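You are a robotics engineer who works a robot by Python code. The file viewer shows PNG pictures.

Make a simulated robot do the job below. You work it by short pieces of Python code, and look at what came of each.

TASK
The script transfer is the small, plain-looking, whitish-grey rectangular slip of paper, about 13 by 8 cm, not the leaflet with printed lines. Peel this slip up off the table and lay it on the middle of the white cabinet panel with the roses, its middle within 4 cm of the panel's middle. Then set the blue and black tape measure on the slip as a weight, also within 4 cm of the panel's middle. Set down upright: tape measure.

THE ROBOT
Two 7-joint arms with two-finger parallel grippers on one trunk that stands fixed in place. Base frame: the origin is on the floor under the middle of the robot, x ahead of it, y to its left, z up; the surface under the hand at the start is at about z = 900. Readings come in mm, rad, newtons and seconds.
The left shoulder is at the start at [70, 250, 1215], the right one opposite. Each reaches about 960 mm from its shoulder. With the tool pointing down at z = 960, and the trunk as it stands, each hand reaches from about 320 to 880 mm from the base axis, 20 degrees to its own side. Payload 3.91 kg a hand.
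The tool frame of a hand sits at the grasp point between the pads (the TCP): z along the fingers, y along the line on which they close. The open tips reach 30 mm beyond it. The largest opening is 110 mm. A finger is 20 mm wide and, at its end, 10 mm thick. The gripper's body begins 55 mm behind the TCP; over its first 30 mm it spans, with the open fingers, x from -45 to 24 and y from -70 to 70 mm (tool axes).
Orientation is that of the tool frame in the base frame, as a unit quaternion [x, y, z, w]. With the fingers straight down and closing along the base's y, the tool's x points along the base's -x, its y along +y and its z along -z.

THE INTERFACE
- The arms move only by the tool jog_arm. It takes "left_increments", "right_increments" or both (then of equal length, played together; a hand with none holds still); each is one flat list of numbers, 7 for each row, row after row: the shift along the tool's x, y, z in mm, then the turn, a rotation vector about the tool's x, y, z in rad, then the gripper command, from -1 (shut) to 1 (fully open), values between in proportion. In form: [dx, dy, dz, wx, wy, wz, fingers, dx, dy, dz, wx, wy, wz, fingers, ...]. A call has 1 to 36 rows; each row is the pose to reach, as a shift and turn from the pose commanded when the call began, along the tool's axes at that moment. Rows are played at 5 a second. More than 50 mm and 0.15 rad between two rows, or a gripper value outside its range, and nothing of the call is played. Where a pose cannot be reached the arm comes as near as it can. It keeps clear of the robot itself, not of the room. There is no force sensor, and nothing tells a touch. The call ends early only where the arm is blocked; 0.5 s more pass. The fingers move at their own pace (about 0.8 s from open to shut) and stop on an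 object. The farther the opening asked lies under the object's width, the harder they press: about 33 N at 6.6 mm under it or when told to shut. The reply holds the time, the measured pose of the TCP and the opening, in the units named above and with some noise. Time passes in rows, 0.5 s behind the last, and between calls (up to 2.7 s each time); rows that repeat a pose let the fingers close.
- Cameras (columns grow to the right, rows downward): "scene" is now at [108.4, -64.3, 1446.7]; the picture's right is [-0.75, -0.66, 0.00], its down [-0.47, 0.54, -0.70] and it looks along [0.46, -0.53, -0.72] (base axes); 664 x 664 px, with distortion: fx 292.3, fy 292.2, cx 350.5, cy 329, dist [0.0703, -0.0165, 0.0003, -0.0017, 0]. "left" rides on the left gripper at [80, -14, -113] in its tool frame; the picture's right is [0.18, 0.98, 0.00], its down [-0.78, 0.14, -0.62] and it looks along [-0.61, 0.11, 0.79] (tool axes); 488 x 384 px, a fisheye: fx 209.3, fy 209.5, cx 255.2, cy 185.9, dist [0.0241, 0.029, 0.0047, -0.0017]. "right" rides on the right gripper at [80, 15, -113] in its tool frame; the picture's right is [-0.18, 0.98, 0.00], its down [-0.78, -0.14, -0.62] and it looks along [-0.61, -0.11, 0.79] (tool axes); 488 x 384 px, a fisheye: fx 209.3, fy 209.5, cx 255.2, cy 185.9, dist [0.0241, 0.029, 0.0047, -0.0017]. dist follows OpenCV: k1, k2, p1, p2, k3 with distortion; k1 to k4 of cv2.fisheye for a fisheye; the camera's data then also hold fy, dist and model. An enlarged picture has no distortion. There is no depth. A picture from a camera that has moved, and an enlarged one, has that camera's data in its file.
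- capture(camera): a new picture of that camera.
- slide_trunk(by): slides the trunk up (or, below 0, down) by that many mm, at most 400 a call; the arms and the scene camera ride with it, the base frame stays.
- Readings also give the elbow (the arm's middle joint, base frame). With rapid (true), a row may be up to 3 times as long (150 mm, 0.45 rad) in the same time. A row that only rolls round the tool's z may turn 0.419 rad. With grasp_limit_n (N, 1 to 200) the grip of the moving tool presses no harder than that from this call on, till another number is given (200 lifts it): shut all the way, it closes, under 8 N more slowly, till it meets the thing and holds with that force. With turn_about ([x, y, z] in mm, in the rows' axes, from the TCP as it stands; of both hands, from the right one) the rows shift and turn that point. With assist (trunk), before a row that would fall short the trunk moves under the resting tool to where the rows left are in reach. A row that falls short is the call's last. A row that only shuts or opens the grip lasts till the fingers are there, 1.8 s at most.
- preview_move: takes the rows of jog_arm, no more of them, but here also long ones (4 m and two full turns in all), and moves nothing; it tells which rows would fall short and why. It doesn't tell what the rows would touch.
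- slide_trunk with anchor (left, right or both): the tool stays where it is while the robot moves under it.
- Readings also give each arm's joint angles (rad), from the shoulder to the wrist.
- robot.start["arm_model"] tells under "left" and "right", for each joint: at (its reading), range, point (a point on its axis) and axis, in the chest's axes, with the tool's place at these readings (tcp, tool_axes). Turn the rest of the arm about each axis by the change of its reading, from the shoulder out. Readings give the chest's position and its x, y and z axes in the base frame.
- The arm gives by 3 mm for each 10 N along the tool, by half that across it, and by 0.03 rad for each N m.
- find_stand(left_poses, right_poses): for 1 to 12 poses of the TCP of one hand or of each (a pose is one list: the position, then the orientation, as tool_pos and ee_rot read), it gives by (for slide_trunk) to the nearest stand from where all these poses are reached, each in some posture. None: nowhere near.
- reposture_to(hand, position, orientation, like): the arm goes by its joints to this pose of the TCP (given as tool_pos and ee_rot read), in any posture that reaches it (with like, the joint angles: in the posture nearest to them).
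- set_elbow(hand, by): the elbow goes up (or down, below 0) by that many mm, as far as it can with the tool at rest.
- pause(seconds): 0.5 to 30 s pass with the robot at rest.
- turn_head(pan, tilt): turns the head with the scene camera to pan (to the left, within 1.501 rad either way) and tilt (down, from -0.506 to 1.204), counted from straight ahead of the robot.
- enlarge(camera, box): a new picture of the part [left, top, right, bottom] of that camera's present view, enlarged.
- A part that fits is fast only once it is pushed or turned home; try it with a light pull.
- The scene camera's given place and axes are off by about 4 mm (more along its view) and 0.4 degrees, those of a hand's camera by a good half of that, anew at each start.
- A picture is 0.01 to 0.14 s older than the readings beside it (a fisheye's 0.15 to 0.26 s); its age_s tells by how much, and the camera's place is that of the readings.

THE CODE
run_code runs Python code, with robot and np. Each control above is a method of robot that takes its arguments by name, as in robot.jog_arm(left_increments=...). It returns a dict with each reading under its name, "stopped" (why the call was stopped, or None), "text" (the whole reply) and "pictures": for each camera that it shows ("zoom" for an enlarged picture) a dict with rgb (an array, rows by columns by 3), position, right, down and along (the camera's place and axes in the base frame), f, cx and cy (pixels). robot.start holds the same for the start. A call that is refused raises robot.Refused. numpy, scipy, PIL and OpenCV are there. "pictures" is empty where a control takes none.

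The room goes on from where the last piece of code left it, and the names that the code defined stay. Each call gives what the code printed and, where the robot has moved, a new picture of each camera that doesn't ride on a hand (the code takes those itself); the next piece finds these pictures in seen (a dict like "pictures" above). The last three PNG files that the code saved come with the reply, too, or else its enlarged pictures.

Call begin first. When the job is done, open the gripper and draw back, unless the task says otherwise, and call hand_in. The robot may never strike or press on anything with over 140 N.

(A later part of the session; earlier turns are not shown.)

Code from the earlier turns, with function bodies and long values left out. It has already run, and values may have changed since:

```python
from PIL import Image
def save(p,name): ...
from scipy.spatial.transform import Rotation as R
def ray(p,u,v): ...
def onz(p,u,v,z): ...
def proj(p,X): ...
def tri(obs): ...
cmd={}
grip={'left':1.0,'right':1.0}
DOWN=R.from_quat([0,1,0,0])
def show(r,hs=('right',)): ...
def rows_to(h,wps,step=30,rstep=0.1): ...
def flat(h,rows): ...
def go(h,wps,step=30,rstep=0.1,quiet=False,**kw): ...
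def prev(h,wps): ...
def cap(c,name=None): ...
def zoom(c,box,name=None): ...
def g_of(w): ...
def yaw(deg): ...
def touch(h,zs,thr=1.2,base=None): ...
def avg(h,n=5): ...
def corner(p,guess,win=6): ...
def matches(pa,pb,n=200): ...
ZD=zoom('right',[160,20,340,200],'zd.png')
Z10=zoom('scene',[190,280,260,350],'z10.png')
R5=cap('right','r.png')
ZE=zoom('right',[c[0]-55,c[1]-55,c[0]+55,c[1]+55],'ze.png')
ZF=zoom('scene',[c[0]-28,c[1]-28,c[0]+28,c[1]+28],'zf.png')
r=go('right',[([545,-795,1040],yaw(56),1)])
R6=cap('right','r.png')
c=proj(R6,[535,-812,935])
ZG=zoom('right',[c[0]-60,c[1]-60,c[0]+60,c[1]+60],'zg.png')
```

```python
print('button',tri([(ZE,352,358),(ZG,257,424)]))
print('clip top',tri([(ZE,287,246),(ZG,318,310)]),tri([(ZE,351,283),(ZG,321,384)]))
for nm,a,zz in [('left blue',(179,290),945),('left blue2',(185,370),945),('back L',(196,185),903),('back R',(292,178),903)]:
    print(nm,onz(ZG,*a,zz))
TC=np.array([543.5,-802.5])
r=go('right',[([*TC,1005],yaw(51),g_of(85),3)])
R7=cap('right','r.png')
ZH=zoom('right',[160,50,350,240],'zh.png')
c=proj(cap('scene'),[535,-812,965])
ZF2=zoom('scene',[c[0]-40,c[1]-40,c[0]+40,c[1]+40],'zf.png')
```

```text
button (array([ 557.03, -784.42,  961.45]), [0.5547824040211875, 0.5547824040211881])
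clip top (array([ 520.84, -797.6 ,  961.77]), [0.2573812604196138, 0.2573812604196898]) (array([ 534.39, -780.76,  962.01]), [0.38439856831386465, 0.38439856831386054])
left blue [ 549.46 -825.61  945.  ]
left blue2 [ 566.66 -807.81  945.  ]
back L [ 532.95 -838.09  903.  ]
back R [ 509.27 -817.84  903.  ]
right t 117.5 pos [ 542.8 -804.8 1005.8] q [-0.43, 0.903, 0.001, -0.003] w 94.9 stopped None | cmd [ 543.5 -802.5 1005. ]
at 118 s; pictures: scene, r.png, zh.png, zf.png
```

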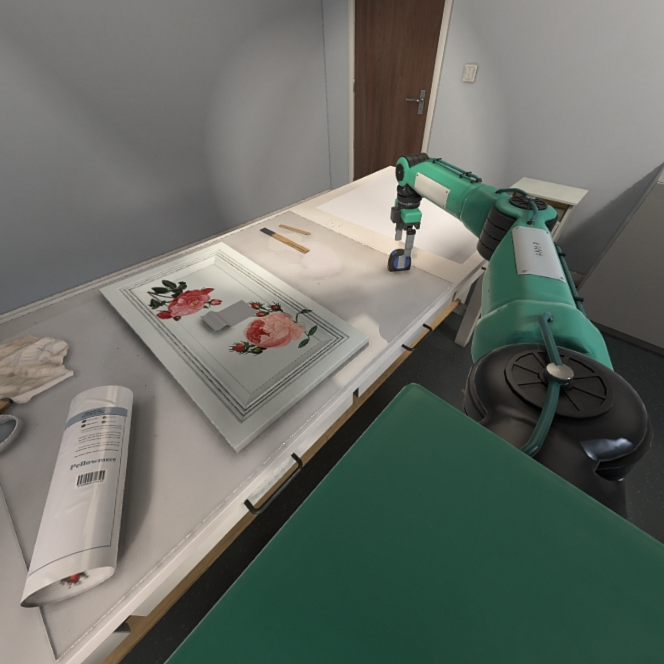

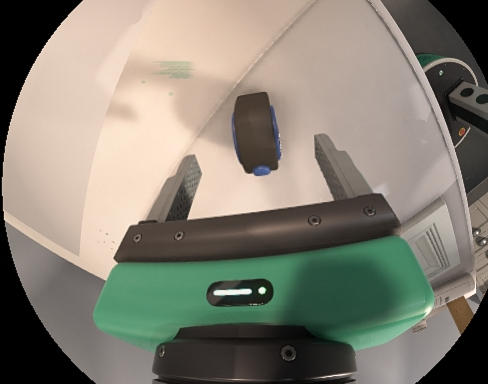

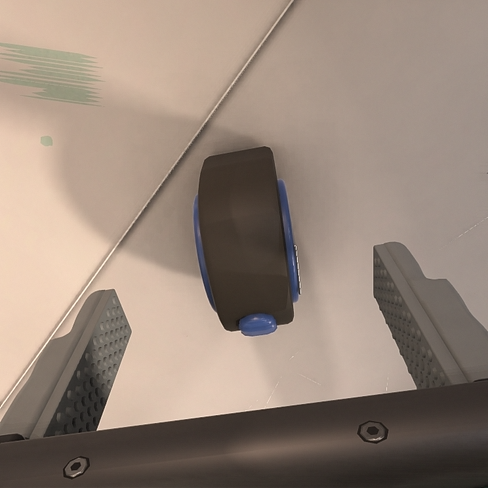

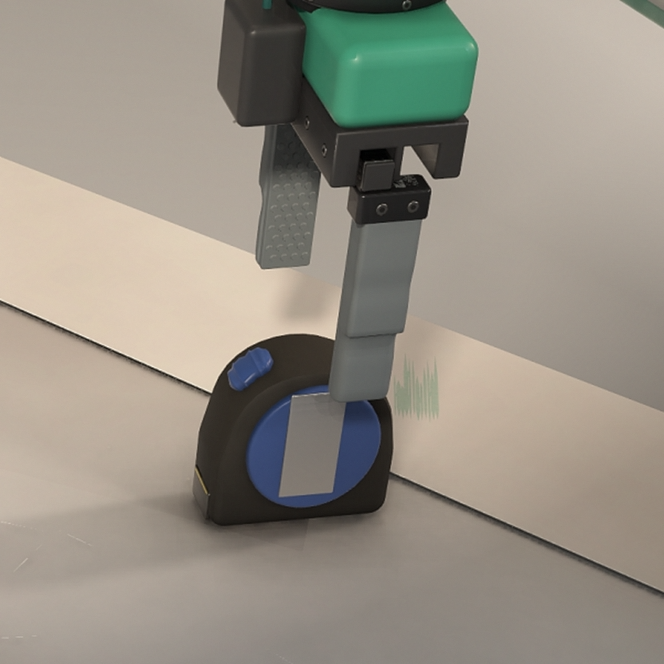

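```python
r=go('right',[([543,-802.5,950],None,None)],step=10)
ZH=zoom('right',[160,50,350,240],'zh0.png')
r=go('right',[(None,None,g_of(50),3),(None,None,-1,1),(None,None,None,4)],grasp_limit_n=28)
print(avg('right',3))
ZH=zoom('right',[160,50,350,240],'zh.png')
ZF2=zoom('scene',[c[0]-40,c[1]-40,c[0]+40,c[1]+40],'zf.png')
```

```text
right t 119.7 pos [ 541.1 -801.   951.8] q [-0.429, 0.903, -0.002, -0.003] w 85.2 stopped None | cmd [ 543.  -802.5  950. ]
right t 122.5 pos [ 542.5 -803.   951.7] q [-0.43, 0.903, 0.0, 0.001] w 32.2 stopped None | cmd [ 543.  -802.5  950. ]
[ 542.5 -802.9  951.7]
at 124 s; pictures: scene, zh0.png, zh.png, zf.png
```

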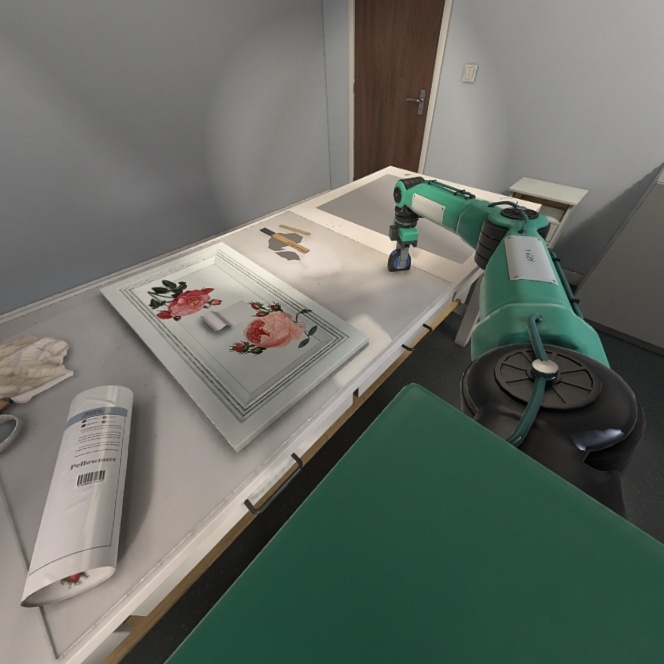

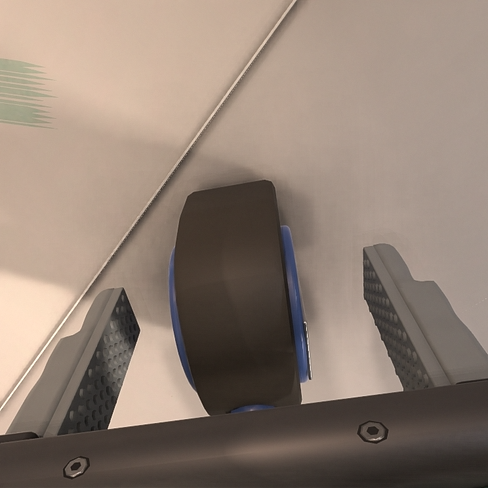

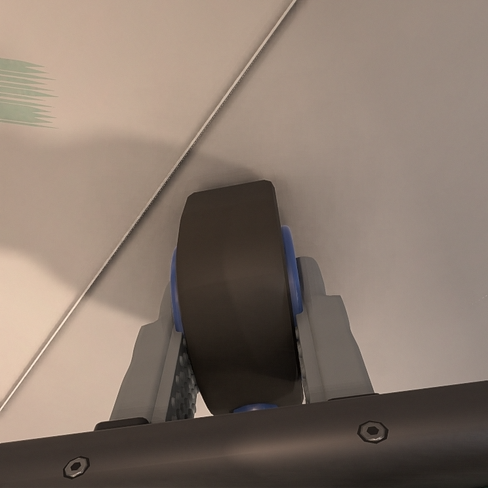

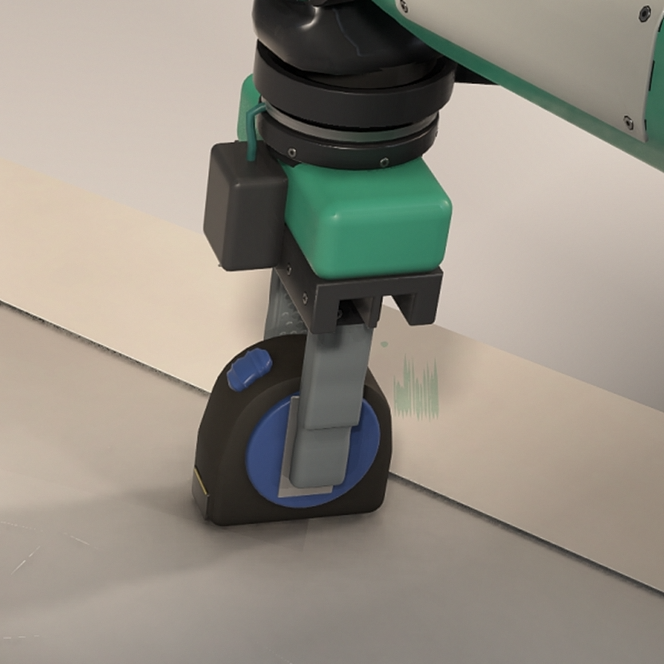

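```python
r=go('right',[([543,-802.5,975],None,None,4),([543,-802.5,1040],None,None,4)])
ZH=zoom('right',[160,50,350,240],'zh0.png')
prev('right',[([750,-284,1040],yaw(87),None),([750,-284,957],None,None)])
if r['right_grip_width']>28:
    r=go('right',[([750,-284,1040],yaw(87),None),([750,-284,1000],None,None,4)],step=22)
    ZH=zoom('right',[150,20,370,240],'zh.png')
    Z10=zoom('scene',[170,250,280,360],'z10.png')
```

```text
right t 125.9 pos [ 540.5 -802.9 1042.1] q [-0.43, 0.903, -0.001, 0.001] w 32.2 stopped None | cmd [ 543.  -802.5 1040. ]
every row is in reach
right t 132.3 pos [ 750.2 -283.1 1000.3] q [-0.687, 0.726, 0.001, 0.0] w 0.0 stopped None | cmd [ 750. -284. 1000.]
at 132 s; pictures: scene, zh0.png, zh.png, z10.png
```

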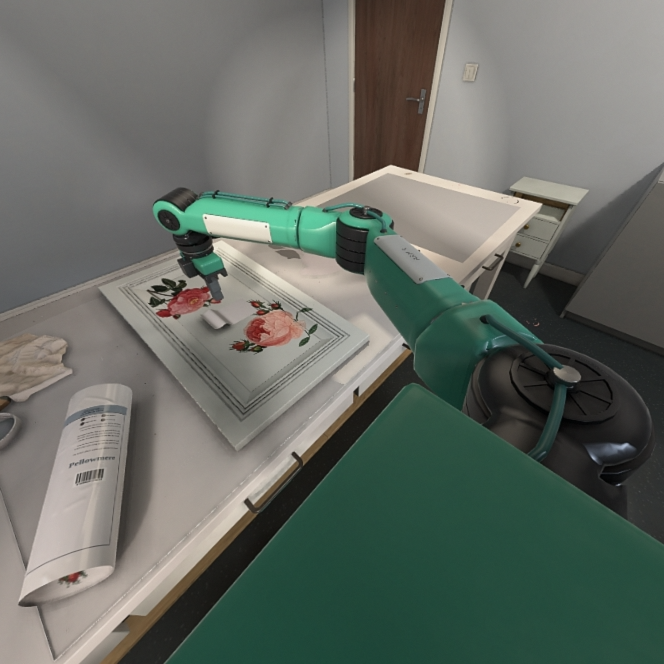

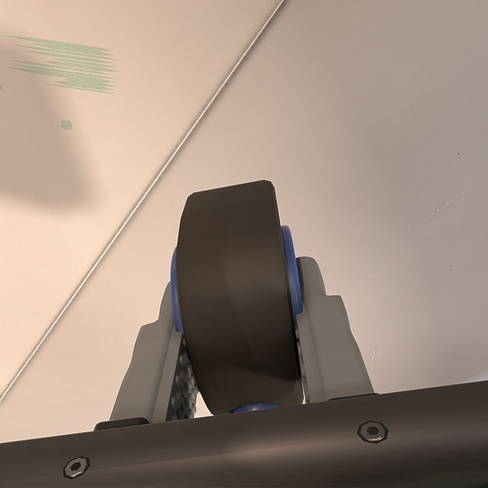

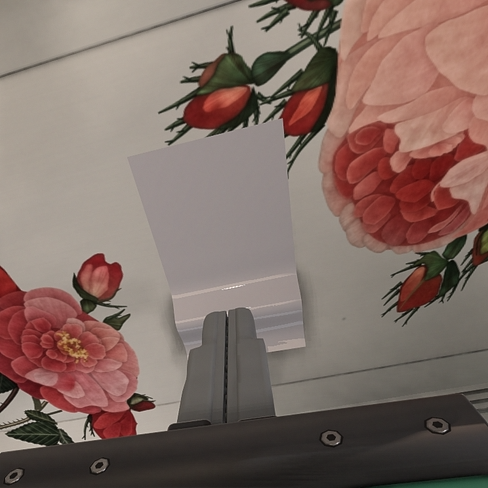

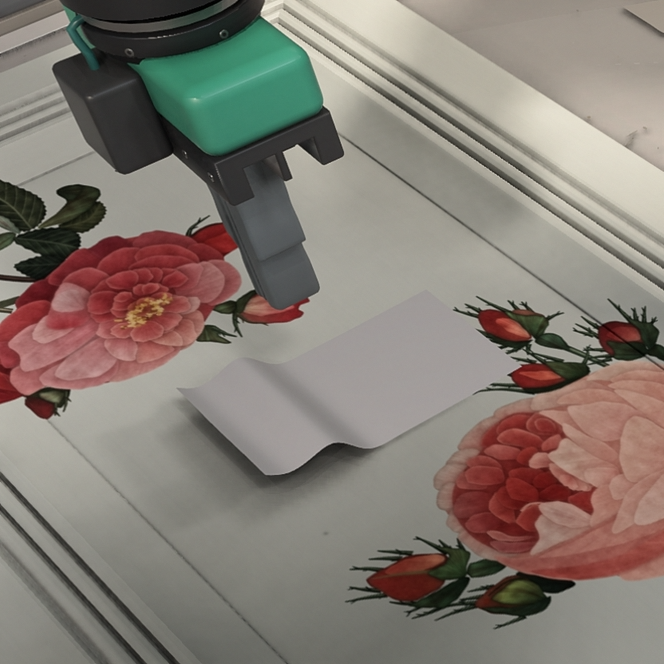

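```python
r=go('right',[([740,-284,1100],None,None),([620,-400,1180],yaw(20),1)],step=35)
R8=cap('right','r.png')
Z12=zoom('scene',[240,180,480,420],'z12.png')
```

```text
right t 135.8 pos [ 620.4 -402.3 1180.8] q [-0.174, 0.985, -0.002, -0.001] w 110.0 stopped None | cmd [ 620. -400. 1180.]
at 136 s; pictures: scene, r.png, z12.png
```

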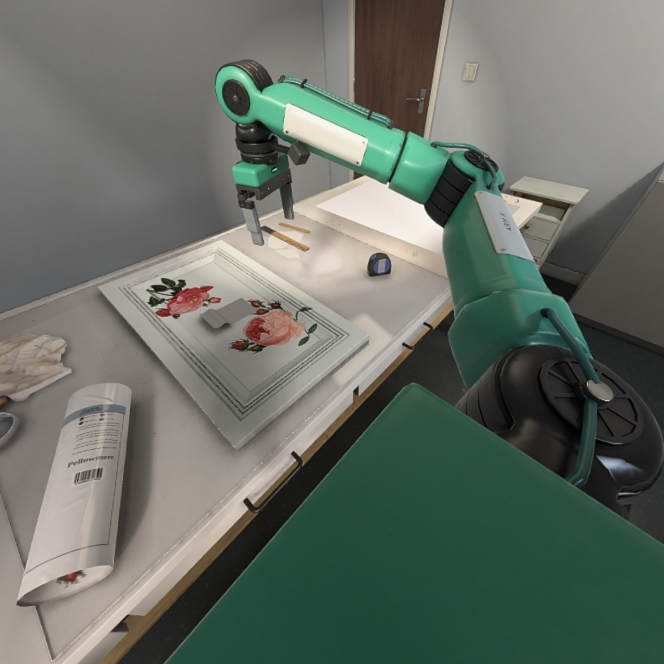

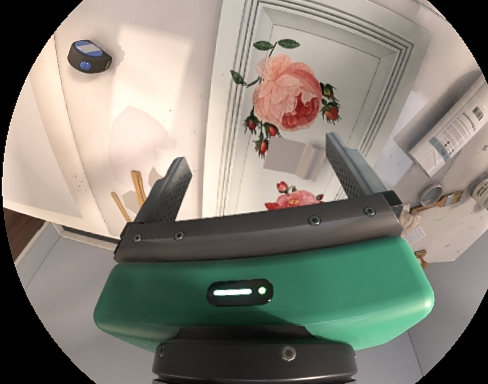

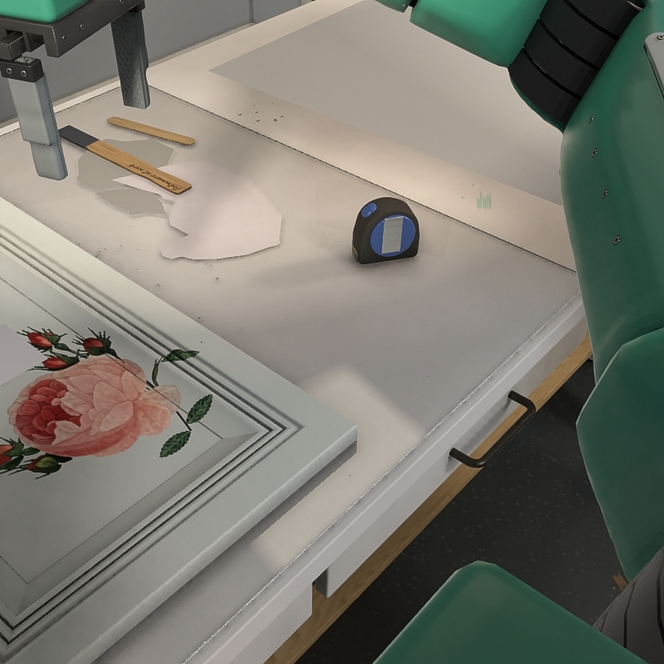

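```python
print(onz(Z12,358,264,900),onz(Z12,416,256,900))
r=go('right',[([580,-720,1070],yaw(20),1)],step=35)
R5=cap('right')
c=proj(R5,[565,-745,935]); print(c)
ZE=zoom('right',[c[0]-55,c[1]-55,c[0]+55,c[1]+55],'ze.png')
r=go('right',[([570,-735,1040],yaw(53),1)],step=35)
R6=cap('right')
c=proj(R6,[565,-745,935]); print(c)
ZG=zoom('right',[c[0]-60,c[1]-60,c[0]+60,c[1]+60],'zg.png')
c=proj(cap('scene'),[565,-745,935])
ZF=zoom('scene',[c[0]-28,c[1]-28,c[0]+28,c[1]+28],'zf.png')
```

```text
[ 576.11 -684.73  900.  ] [ 535.71 -741.62  900.  ]
right t 138.5 pos [ 579.2 -717.9 1072.8] q [-0.174, 0.985, -0.002, -0.001] w 110.0 stopped None | cmd [ 580. -720. 1070.]
[236.9   97.87]
right t 140.2 pos [ 569.6 -736.6 1041. ] q [-0.446, 0.895, 0.001, -0.001] w 110.0 stopped None | cmd [ 570. -735. 1040.]
[253.05 114.35]
at 140 s; pictures: scene, ze.png, zg.png, zf.png
```

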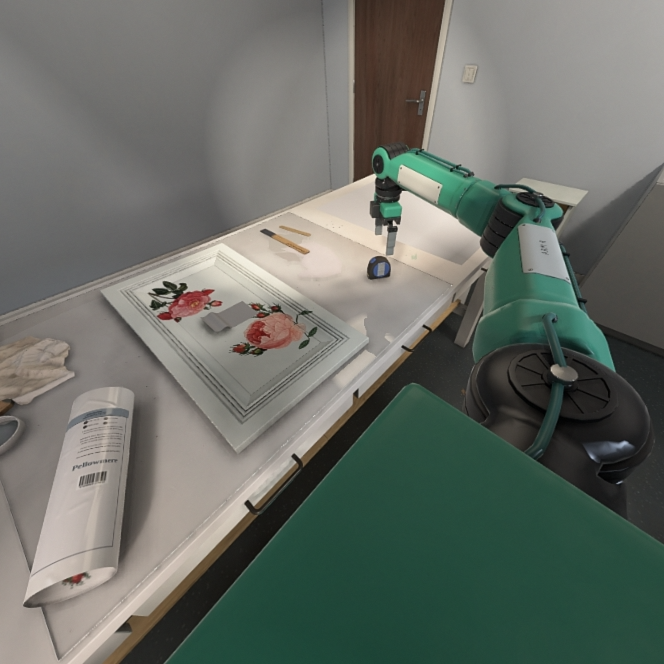

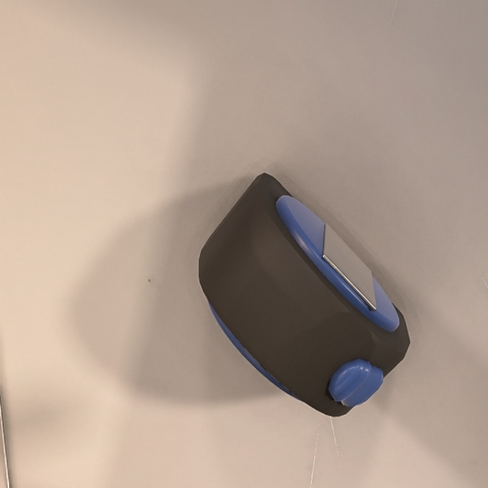

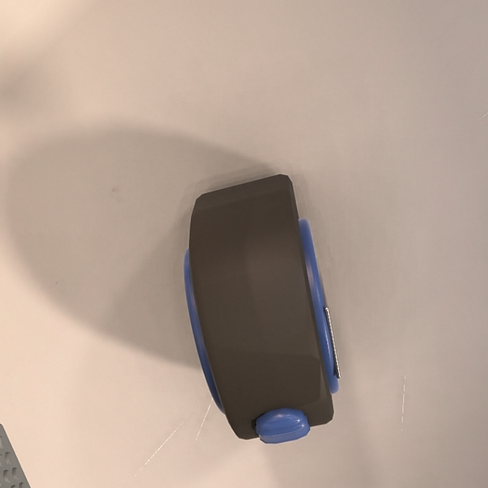

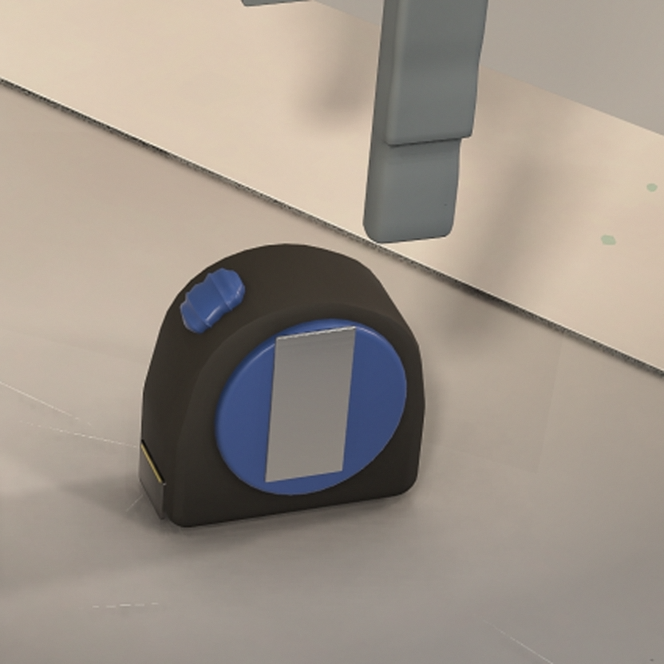

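```python
a,e1=tri([(ZE,322,257),(ZG,327,307)]); b,e2=tri([(ZE,376,309),(ZG,339,377)])
print(a,b,e1,e2)
a2=onz(ZG,327,307,961.9); b2=onz(ZG,339,377,961.9); a3=onz(ZE,322,257,961.9); b3=onz(ZE,376,309,961.9)
for u,v in ((a2,b2),(a3,b3),(onz(ZF,415,492,900),onz(ZF,180,528,900))):
    d=v-u; print((u+v)/2,np.degrees(np.arctan2(d[1],d[0])))
print('button',tri([(ZE,356,382),(ZG,283,425)]))
print(onz(ZG,197,196,903),onz(ZG,288,175,903))
```

```text
[ 549.62 -727.19  957.8 ] [ 561.73 -708.69  956.91] [0.771877237521211, 0.7718772375213099] [1.1809950927794568, 1.1809950927791733]
[ 555.6  -719.58  961.9 ] 55.88303943130616
[ 553.56 -718.3   961.9 ] 58.13241438857073
[ 553.55 -714.25  900.  ] 55.73447198180396
button (array([ 584.01, -710.54,  959.29]), [1.1459925720638415, 1.1459925720637432])
[ 564.87 -766.9   903.  ] [ 540.15 -749.49  903.  ]
at 140 s; pictures: none, as the robot has not moved
```

```python
TC=[571.3,-730.5]
r=go('right',[([*TC,1005],yaw(56.5),g_of(80),4),([*TC,938],None,None,8)],grasp_limit_n=200)
ZH=zoom('right',[160,50,350,240],'zh0.png')
r=go('right',[(None,None,g_of(46),4),(None,None,g_of(34),3),(None,None,-1,1),(None,None,None,4)])
zg=avg('right',3); print(zg)
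r=go('right',[([*TC,953],None,None,5)])
print([robot.pause(seconds=1)['right_grip_width'] for _ in range(4)])
ZH=zoom('right',[160,50,350,240],'zh.png')
ZF2=zoom('scene',[c[0]-40,c[1]-50,c[0]+40,c[1]+30],'zf.png')
```

```text
right t 143.0 pos [ 570.6 -730.4  939.6] q [-0.473, 0.881, 0.0, -0.003] w 79.9 stopped None | cmd [ 571.3 -730.5  938. ]
right t 146.6 pos [ 570.3 -730.1  940. ] q [-0.473, 0.881, 0.002, -0.003] w 31.9 stopped None | cmd [ 571.3 -730.5  938. ]
[ 570.3 -730.1  940. ]
right t 149.6 pos [ 570.5 -731.6  953.9] q [-0.473, 0.881, 0.002, -0.003] w 31.9 stopped None | cmd [ 571.3 -730.5  953. ]
[31.9, 31.9, 31.9, 31.9]
at 154 s; pictures: scene, zh0.png, zh.png, zf.png
```

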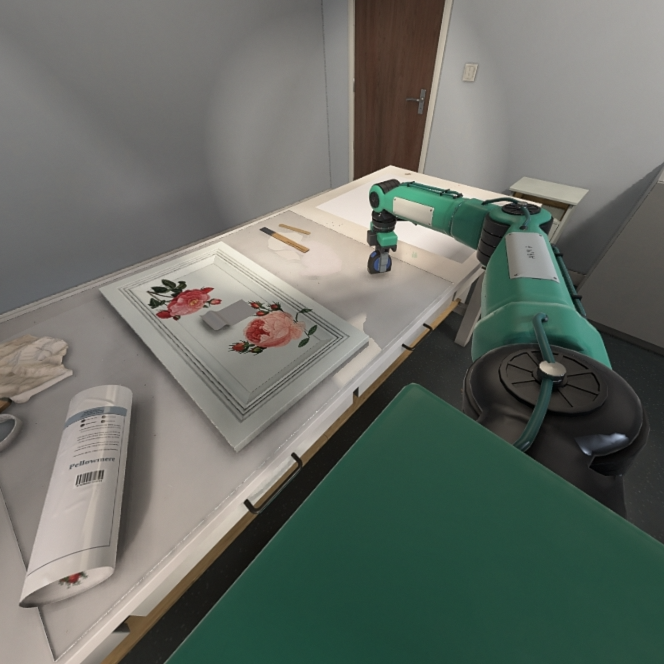

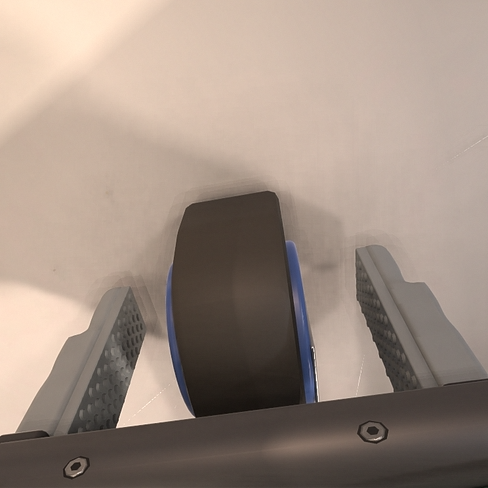

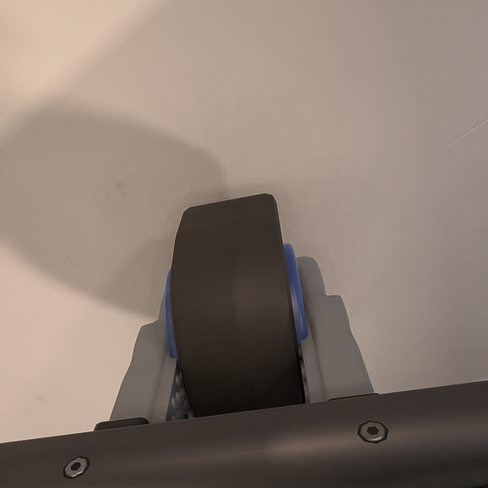

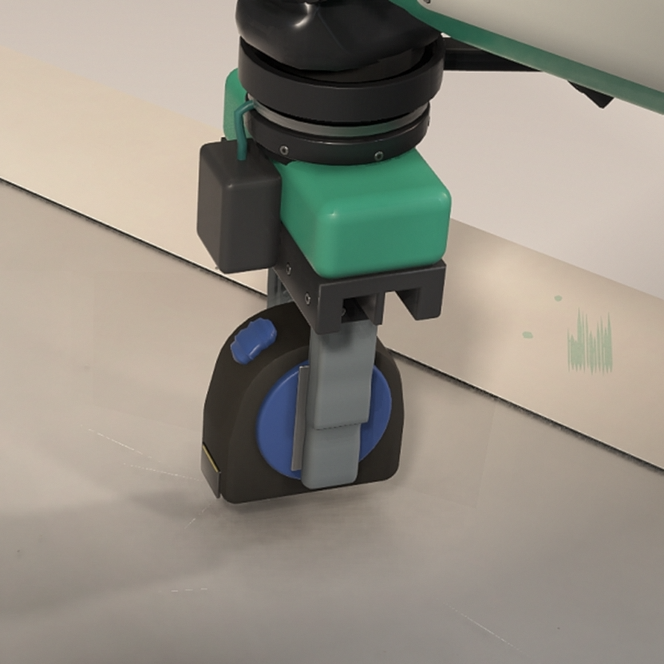

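```python
stages=[([590,-680,955],yaw(66)),([612,-625,955],yaw(77)),([635,-570,958],yaw(87)),([645,-545,978],yaw(87))]
for P,Qq in stages:
    r=go('right',[(P,Qq,None)],step=8,rstep=0.03)
    if r['right_grip_width']<29 or r['stopped']: print('LOST'); break
ZH=zoom('right',[160,50,350,240],'zh.png')
c=proj(cap('scene'),cmd['right'][0])
ZF2=zoom('scene',[c[0]-45,c[1]-45,c[0]+45,c[1]+45],'zf.png')
```

```text
right t 155.4 pos [ 588.5 -680.4  957.1] q [-0.544, 0.839, 0.001, -0.002] w 31.9 stopped None | cmd [ 590. -680.  955.]
right t 157.4 pos [ 610.2 -627.   956.2] q [-0.621, 0.784, 0.001, 0.001] w 31.9 stopped None | cmd [ 612. -625.  955.]
right t 159.4 pos [ 633.7 -569.9  958.6] q [-0.687, 0.726, -0.002, -0.002] w 31.9 stopped None | cmd [ 635. -570.  958.]
right t 160.8 pos [ 643.8 -544.1  979.3] q [-0.687, 0.726, -0.002, -0.002] w 31.9 stopped None | cmd [ 645. -545.  978.]
at 161 s; pictures: scene, zh.png, zf.png
```

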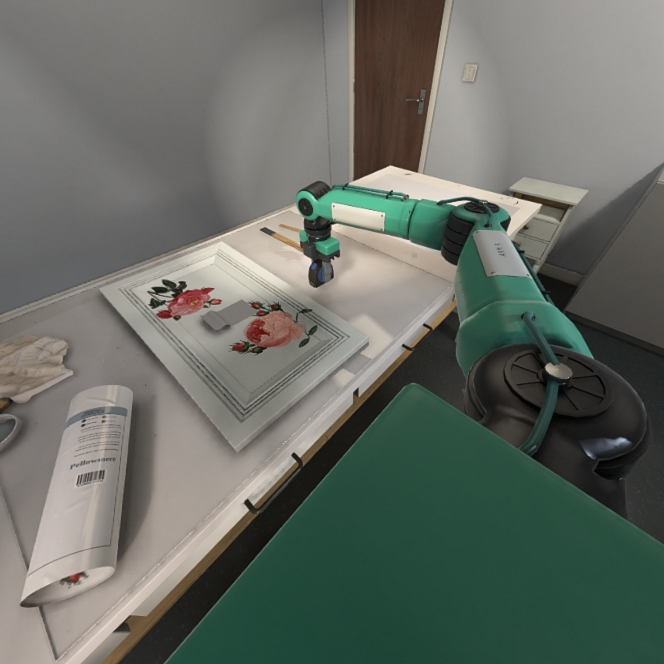

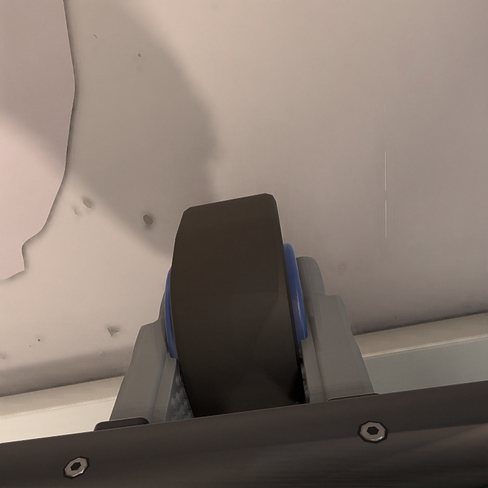

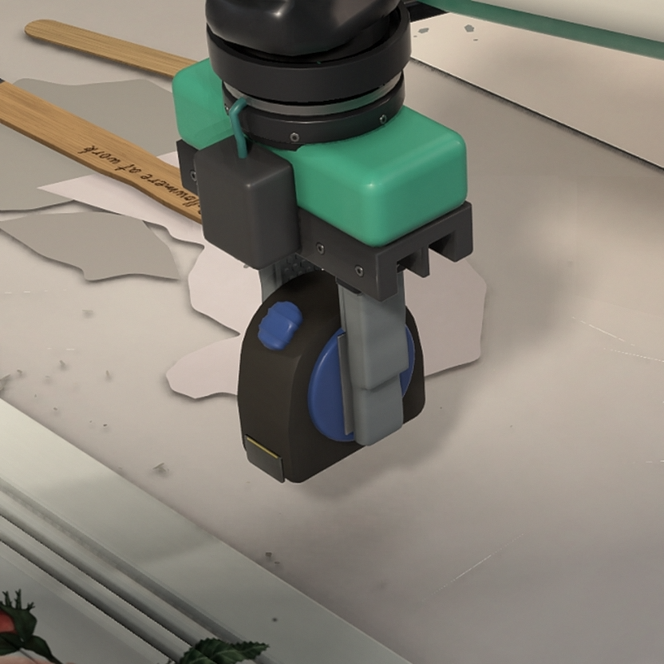

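```python
for P in ([675,-470,978],[712,-380,978],[750,-284,976]):
    r=go('right',[(P,None,None)],step=8)
    if r['right_grip_width']<29 or r['stopped']: print('LOST'); break
ZH=zoom('right',[150,20,370,240],'zh.png')
Z10=zoom('scene',[180,265,270,355],'z10.png')
```

```text
right t 163.3 pos [ 673.8 -470.3  977.7] q [-0.687, 0.726, -0.002, -0.002] w 31.9 stopped None | cmd [ 675. -470.  978.]
right t 166.2 pos [ 711.4 -380.4  978.7] q [-0.687, 0.726, -0.002, -0.002] w 31.9 stopped None | cmd [ 712. -380.  978.]
right t 169.3 pos [ 749.7 -282.4  975.6] q [-0.687, 0.726, -0.002, -0.002] w 31.9 stopped None | cmd [ 750. -284.  976.]
at 169 s; pictures: scene, zh.png, z10.png
```

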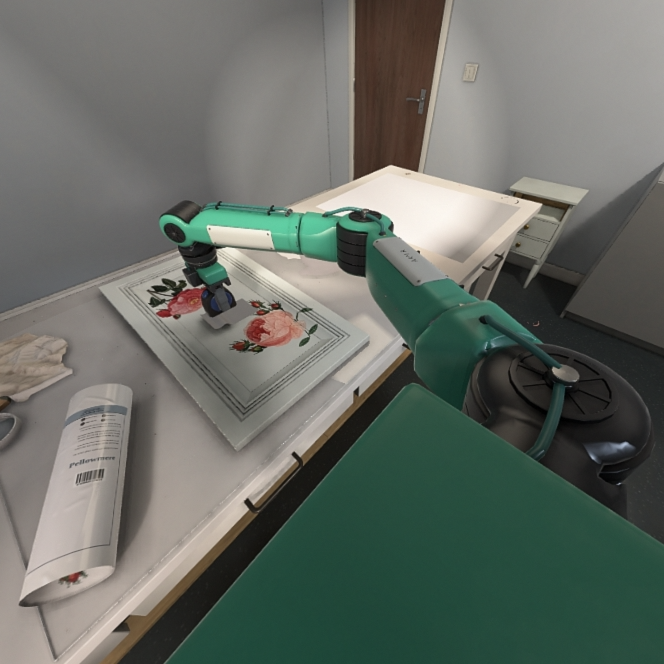

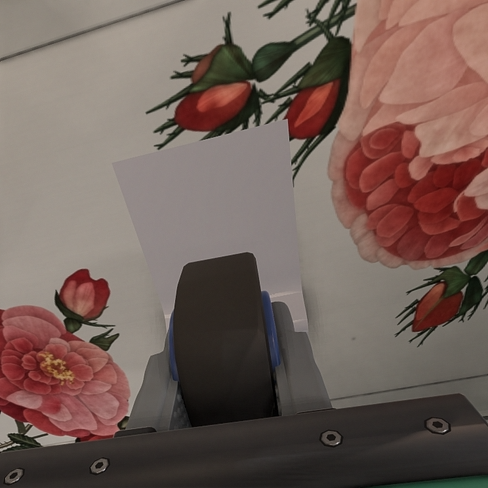

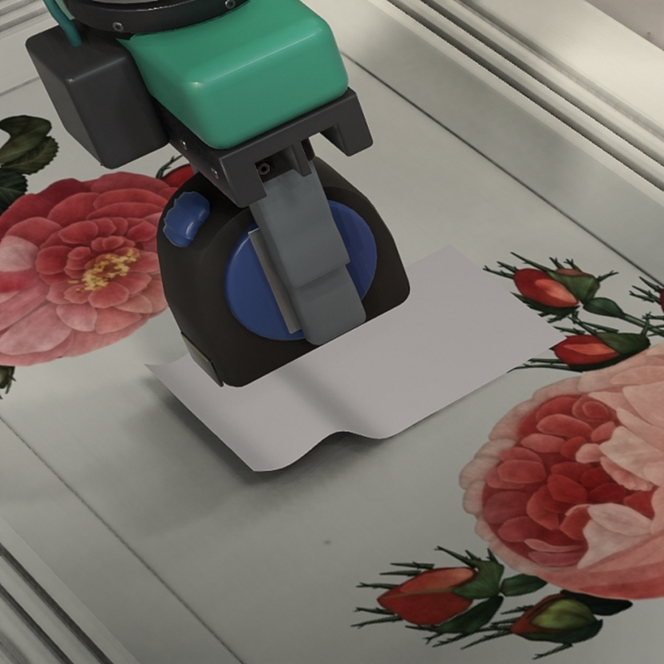

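```python
r=go('right',[([750,-284,951],None,None)],step=3)
for zz in (948.5,947,945.5,944,942.5,941):
    P=cmd['right'][0].copy(); P[2]=zz
    go('right',[(P,None,None)],quiet=True)
    a=avg('right',3); print(zz,a,a[2]-zz)
    if a[2]-zz>2.1: break
ZH=zoom('right',[150,20,370,240],'zh.png')
Z10=zoom('scene',[180,265,270,355],'z10.png')
```

```text
right t 171.7 pos [ 748.7 -283.6  951.8] q [-0.687, 0.726, -0.002, -0.002] w 31.9 stopped None | cmd [ 750. -284.  951.]
948.5 [ 747.7  -283.9   949.57] 1.066666666666606
947 [ 750.4 -282.7  948.1] 1.1000000000000227
945.5 [ 748.17 -282.5   948.07] 2.566666666666606
at 178 s; pictures: scene, zh.png, z10.png
```

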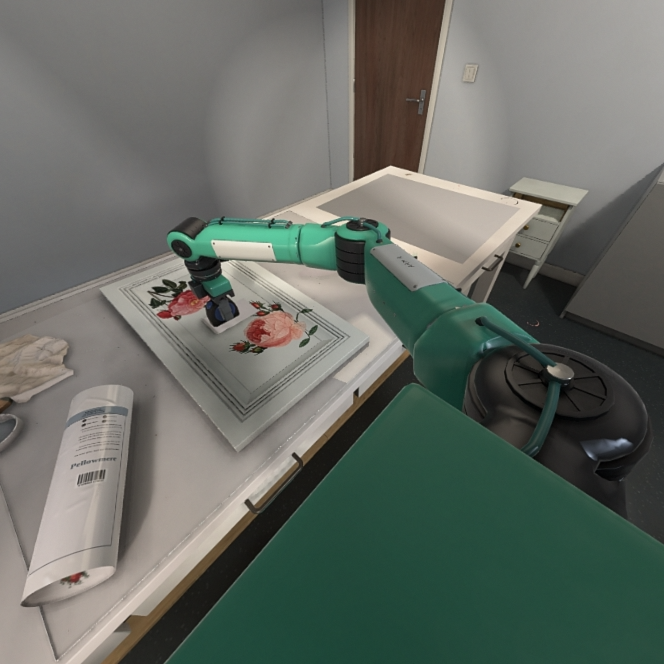

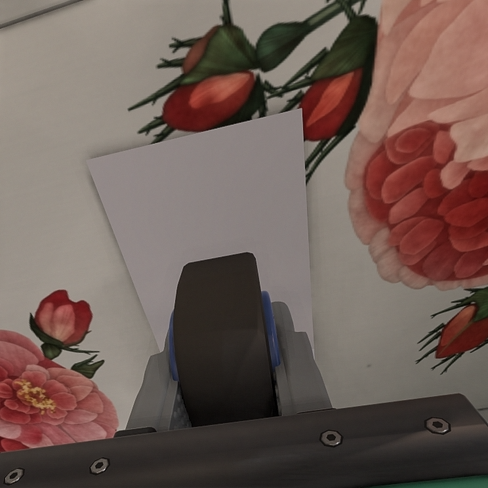

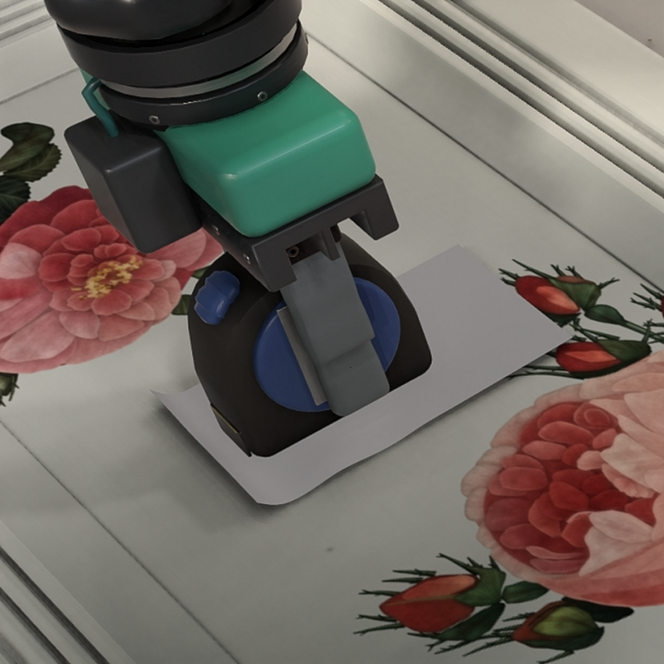

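```python
grip['right']=g_of(26)
r=go('right',[(None,None,g_of(44),6),(None,None,g_of(80),4),(None,None,None,2)])
r=go('right',[([750,-284,1040],None,None)],step=10)
ZH=zoom('right',[150,20,370,240],'zh.png')
Z10=zoom('scene',[180,265,270,355],'z10.png')
```

```text
right t 181.3 pos [ 749.5 -283.7  946.3] q [-0.687, 0.727, -0.003, -0.001] w 80.3 stopped None | cmd [ 750.  -284.   945.5]
right t 183.6 pos [ 748.6 -285.8 1041.8] q [-0.687, 0.727, -0.003, -0.001] w 80.3 stopped None | cmd [ 750. -284. 1040.]
at 184 s; pictures: scene, zh.png, z10.png
```

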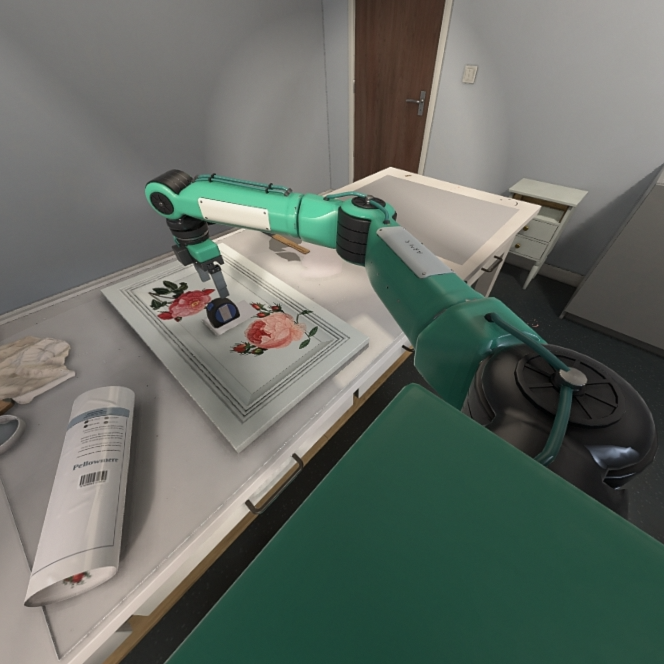

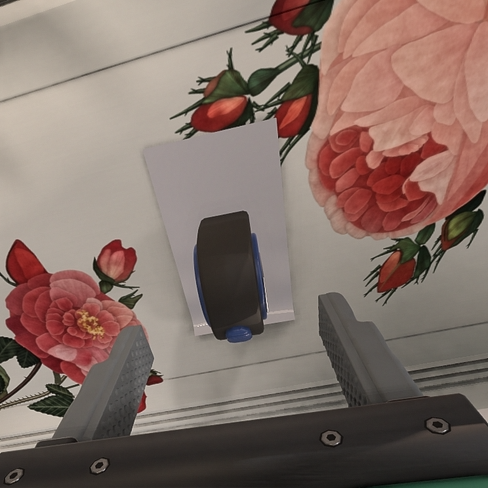

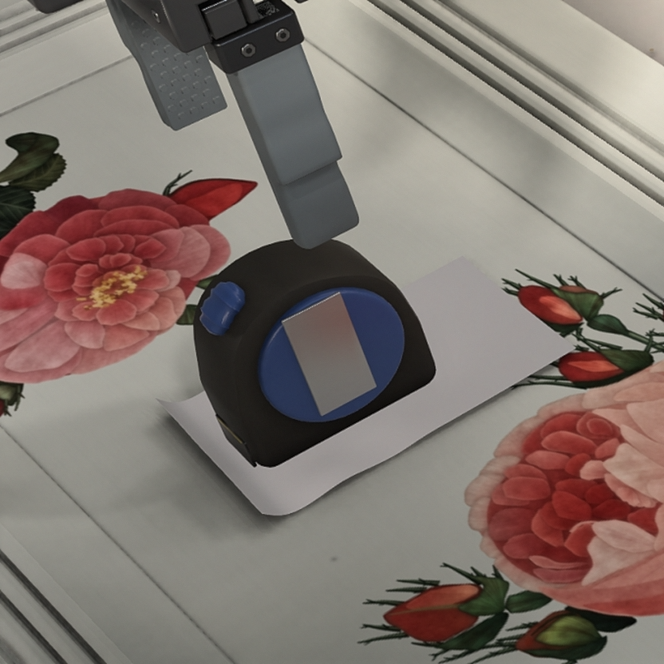

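```python
sc=np.array([onz(ZH,*c,zz) for c,zz in [((142,147),908),((277,118),908),((295,319),912),((195,336),912)]]); print(sc,sc.mean(0))
print('tape back',onz(ZH,201,218,910),onz(ZH,247,211,910))
r=go('right',[([740,-300,1200],None,1),([720,-330,1260],R.from_euler('x',-18,degrees=True)*yaw(87),1)],step=30)
R9=cap('right'); 
im=Image.fromarray(np.asarray(R9['rgb']).astype(np.uint8)).resize((976,768),Image.LANCZOS); im.save('r.png')
for X in ([1092,-110,919],[1086,-487,919],[405,-478,919],[412,-98,919]): print(proj(R9,X)*2)
```

```text
[[ 785.49 -363.62  908.  ]
 [ 704.77 -358.51  908.  ]
 [ 710.52 -230.43  912.  ]
 [ 791.92 -233.88  912.  ]] [ 748.18 -296.61  910.  ]
tape back [ 762.03 -318.05  910.  ] [ 731.47 -315.14  910.  ]
right t 186.2 pos [ 720.3 -330.1 1262.5] q [-0.681, 0.716, -0.115, -0.108] w 110.2 stopped None | cmd [ 720. -330. 1260.]
[320.41 467.82]
[236.06 218.84]
[770.78  98.07]
[787.74 397.65]
at 186 s; pictures: scene, r.png
```

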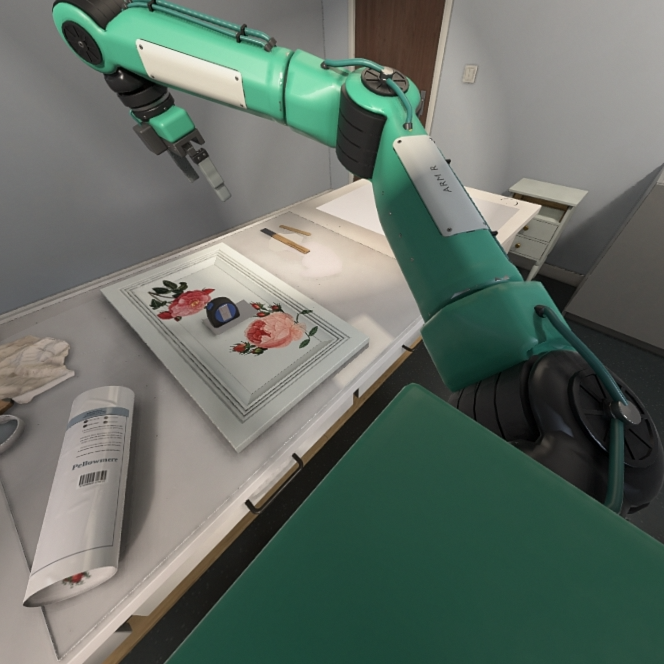

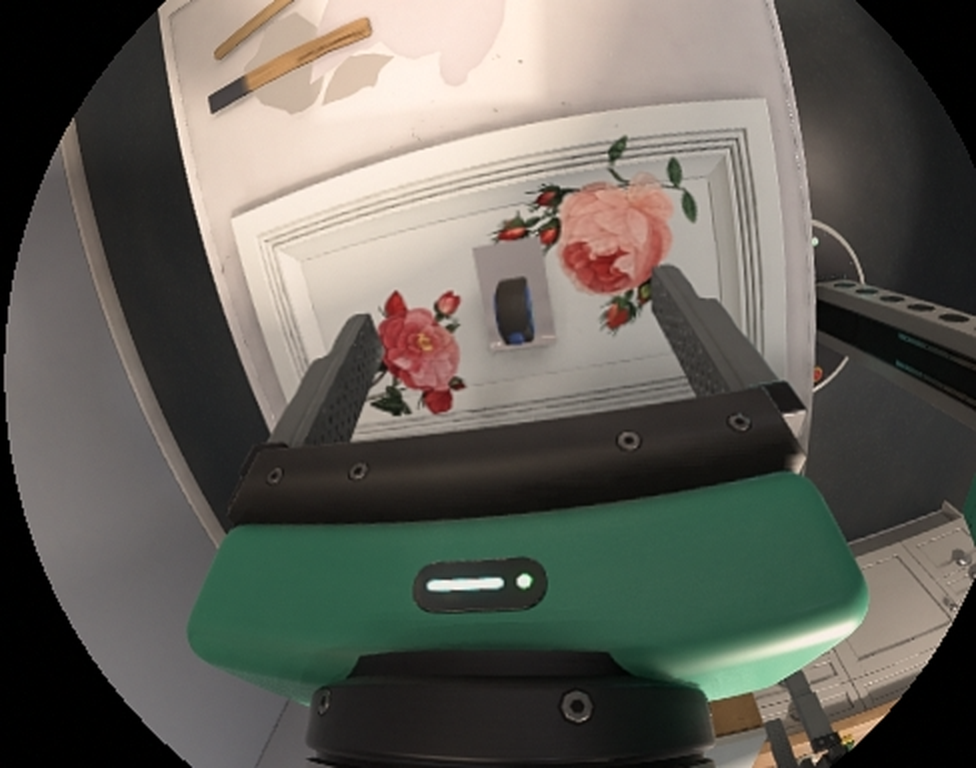

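```python
a=onz(R9,231/2,217/2,919); b=onz(R9,766/2,99/2,919); print('long edge',a,b,(a+b)/2)
print('slip',np.mean([onz(R9,u/2,v/2,909) for u,v in [(473,248),(538,237),(556,344),(490,351)]],0))
r=go('right',[([520,-480,1220],yaw(20),1)],step=35)
robot.pause(seconds=4)
Z13=zoom('scene',[80,190,380,490],'z13.png')
Z10=zoom('scene',[185,275,265,355],'z10.png')
r=robot.turn_head(pan=-0.2,tilt=0.75)
```

```text
long edge [1093.72 -492.4   919.  ] [ 411.74 -477.18  919.  ] [ 752.73 -484.79  919.  ]
slip [ 751.02 -294.49  909.  ]
right t 189.3 pos [ 519.3 -480.3 1221.5] q [-0.171, 0.985, 0.0, -0.001] w 110.2 stopped None | cmd [ 520. -480. 1220.]
at 195 s; pictures: scene, z13.png, z10.png
```

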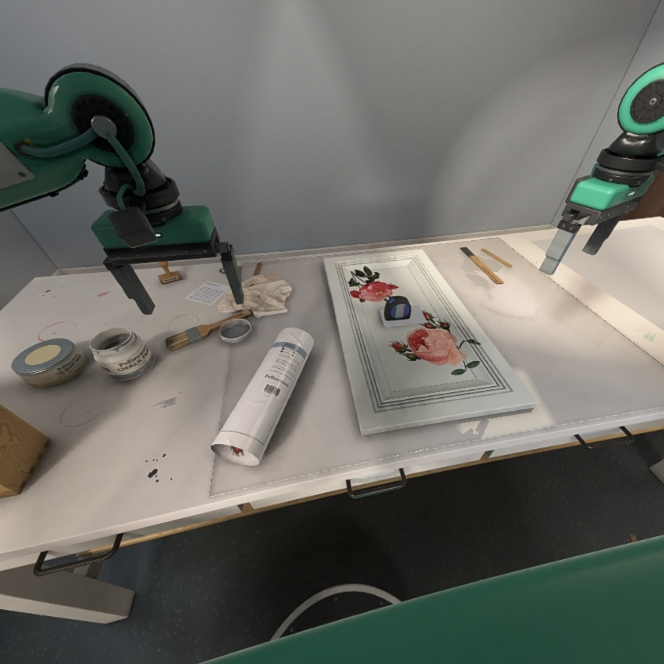

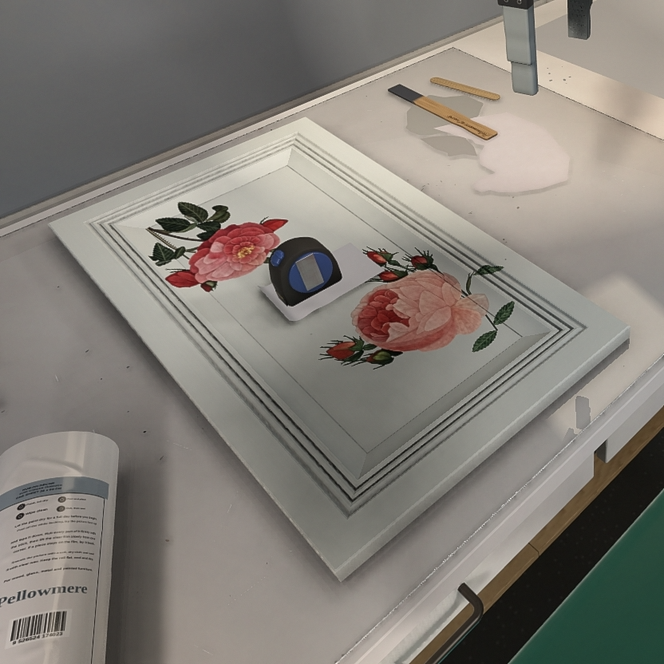

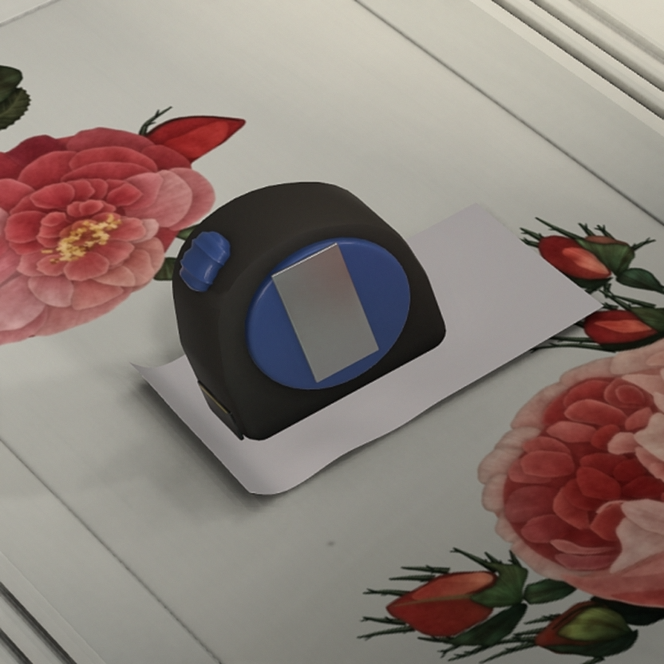

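Request:
hand_in()

```text
Handed in.
```

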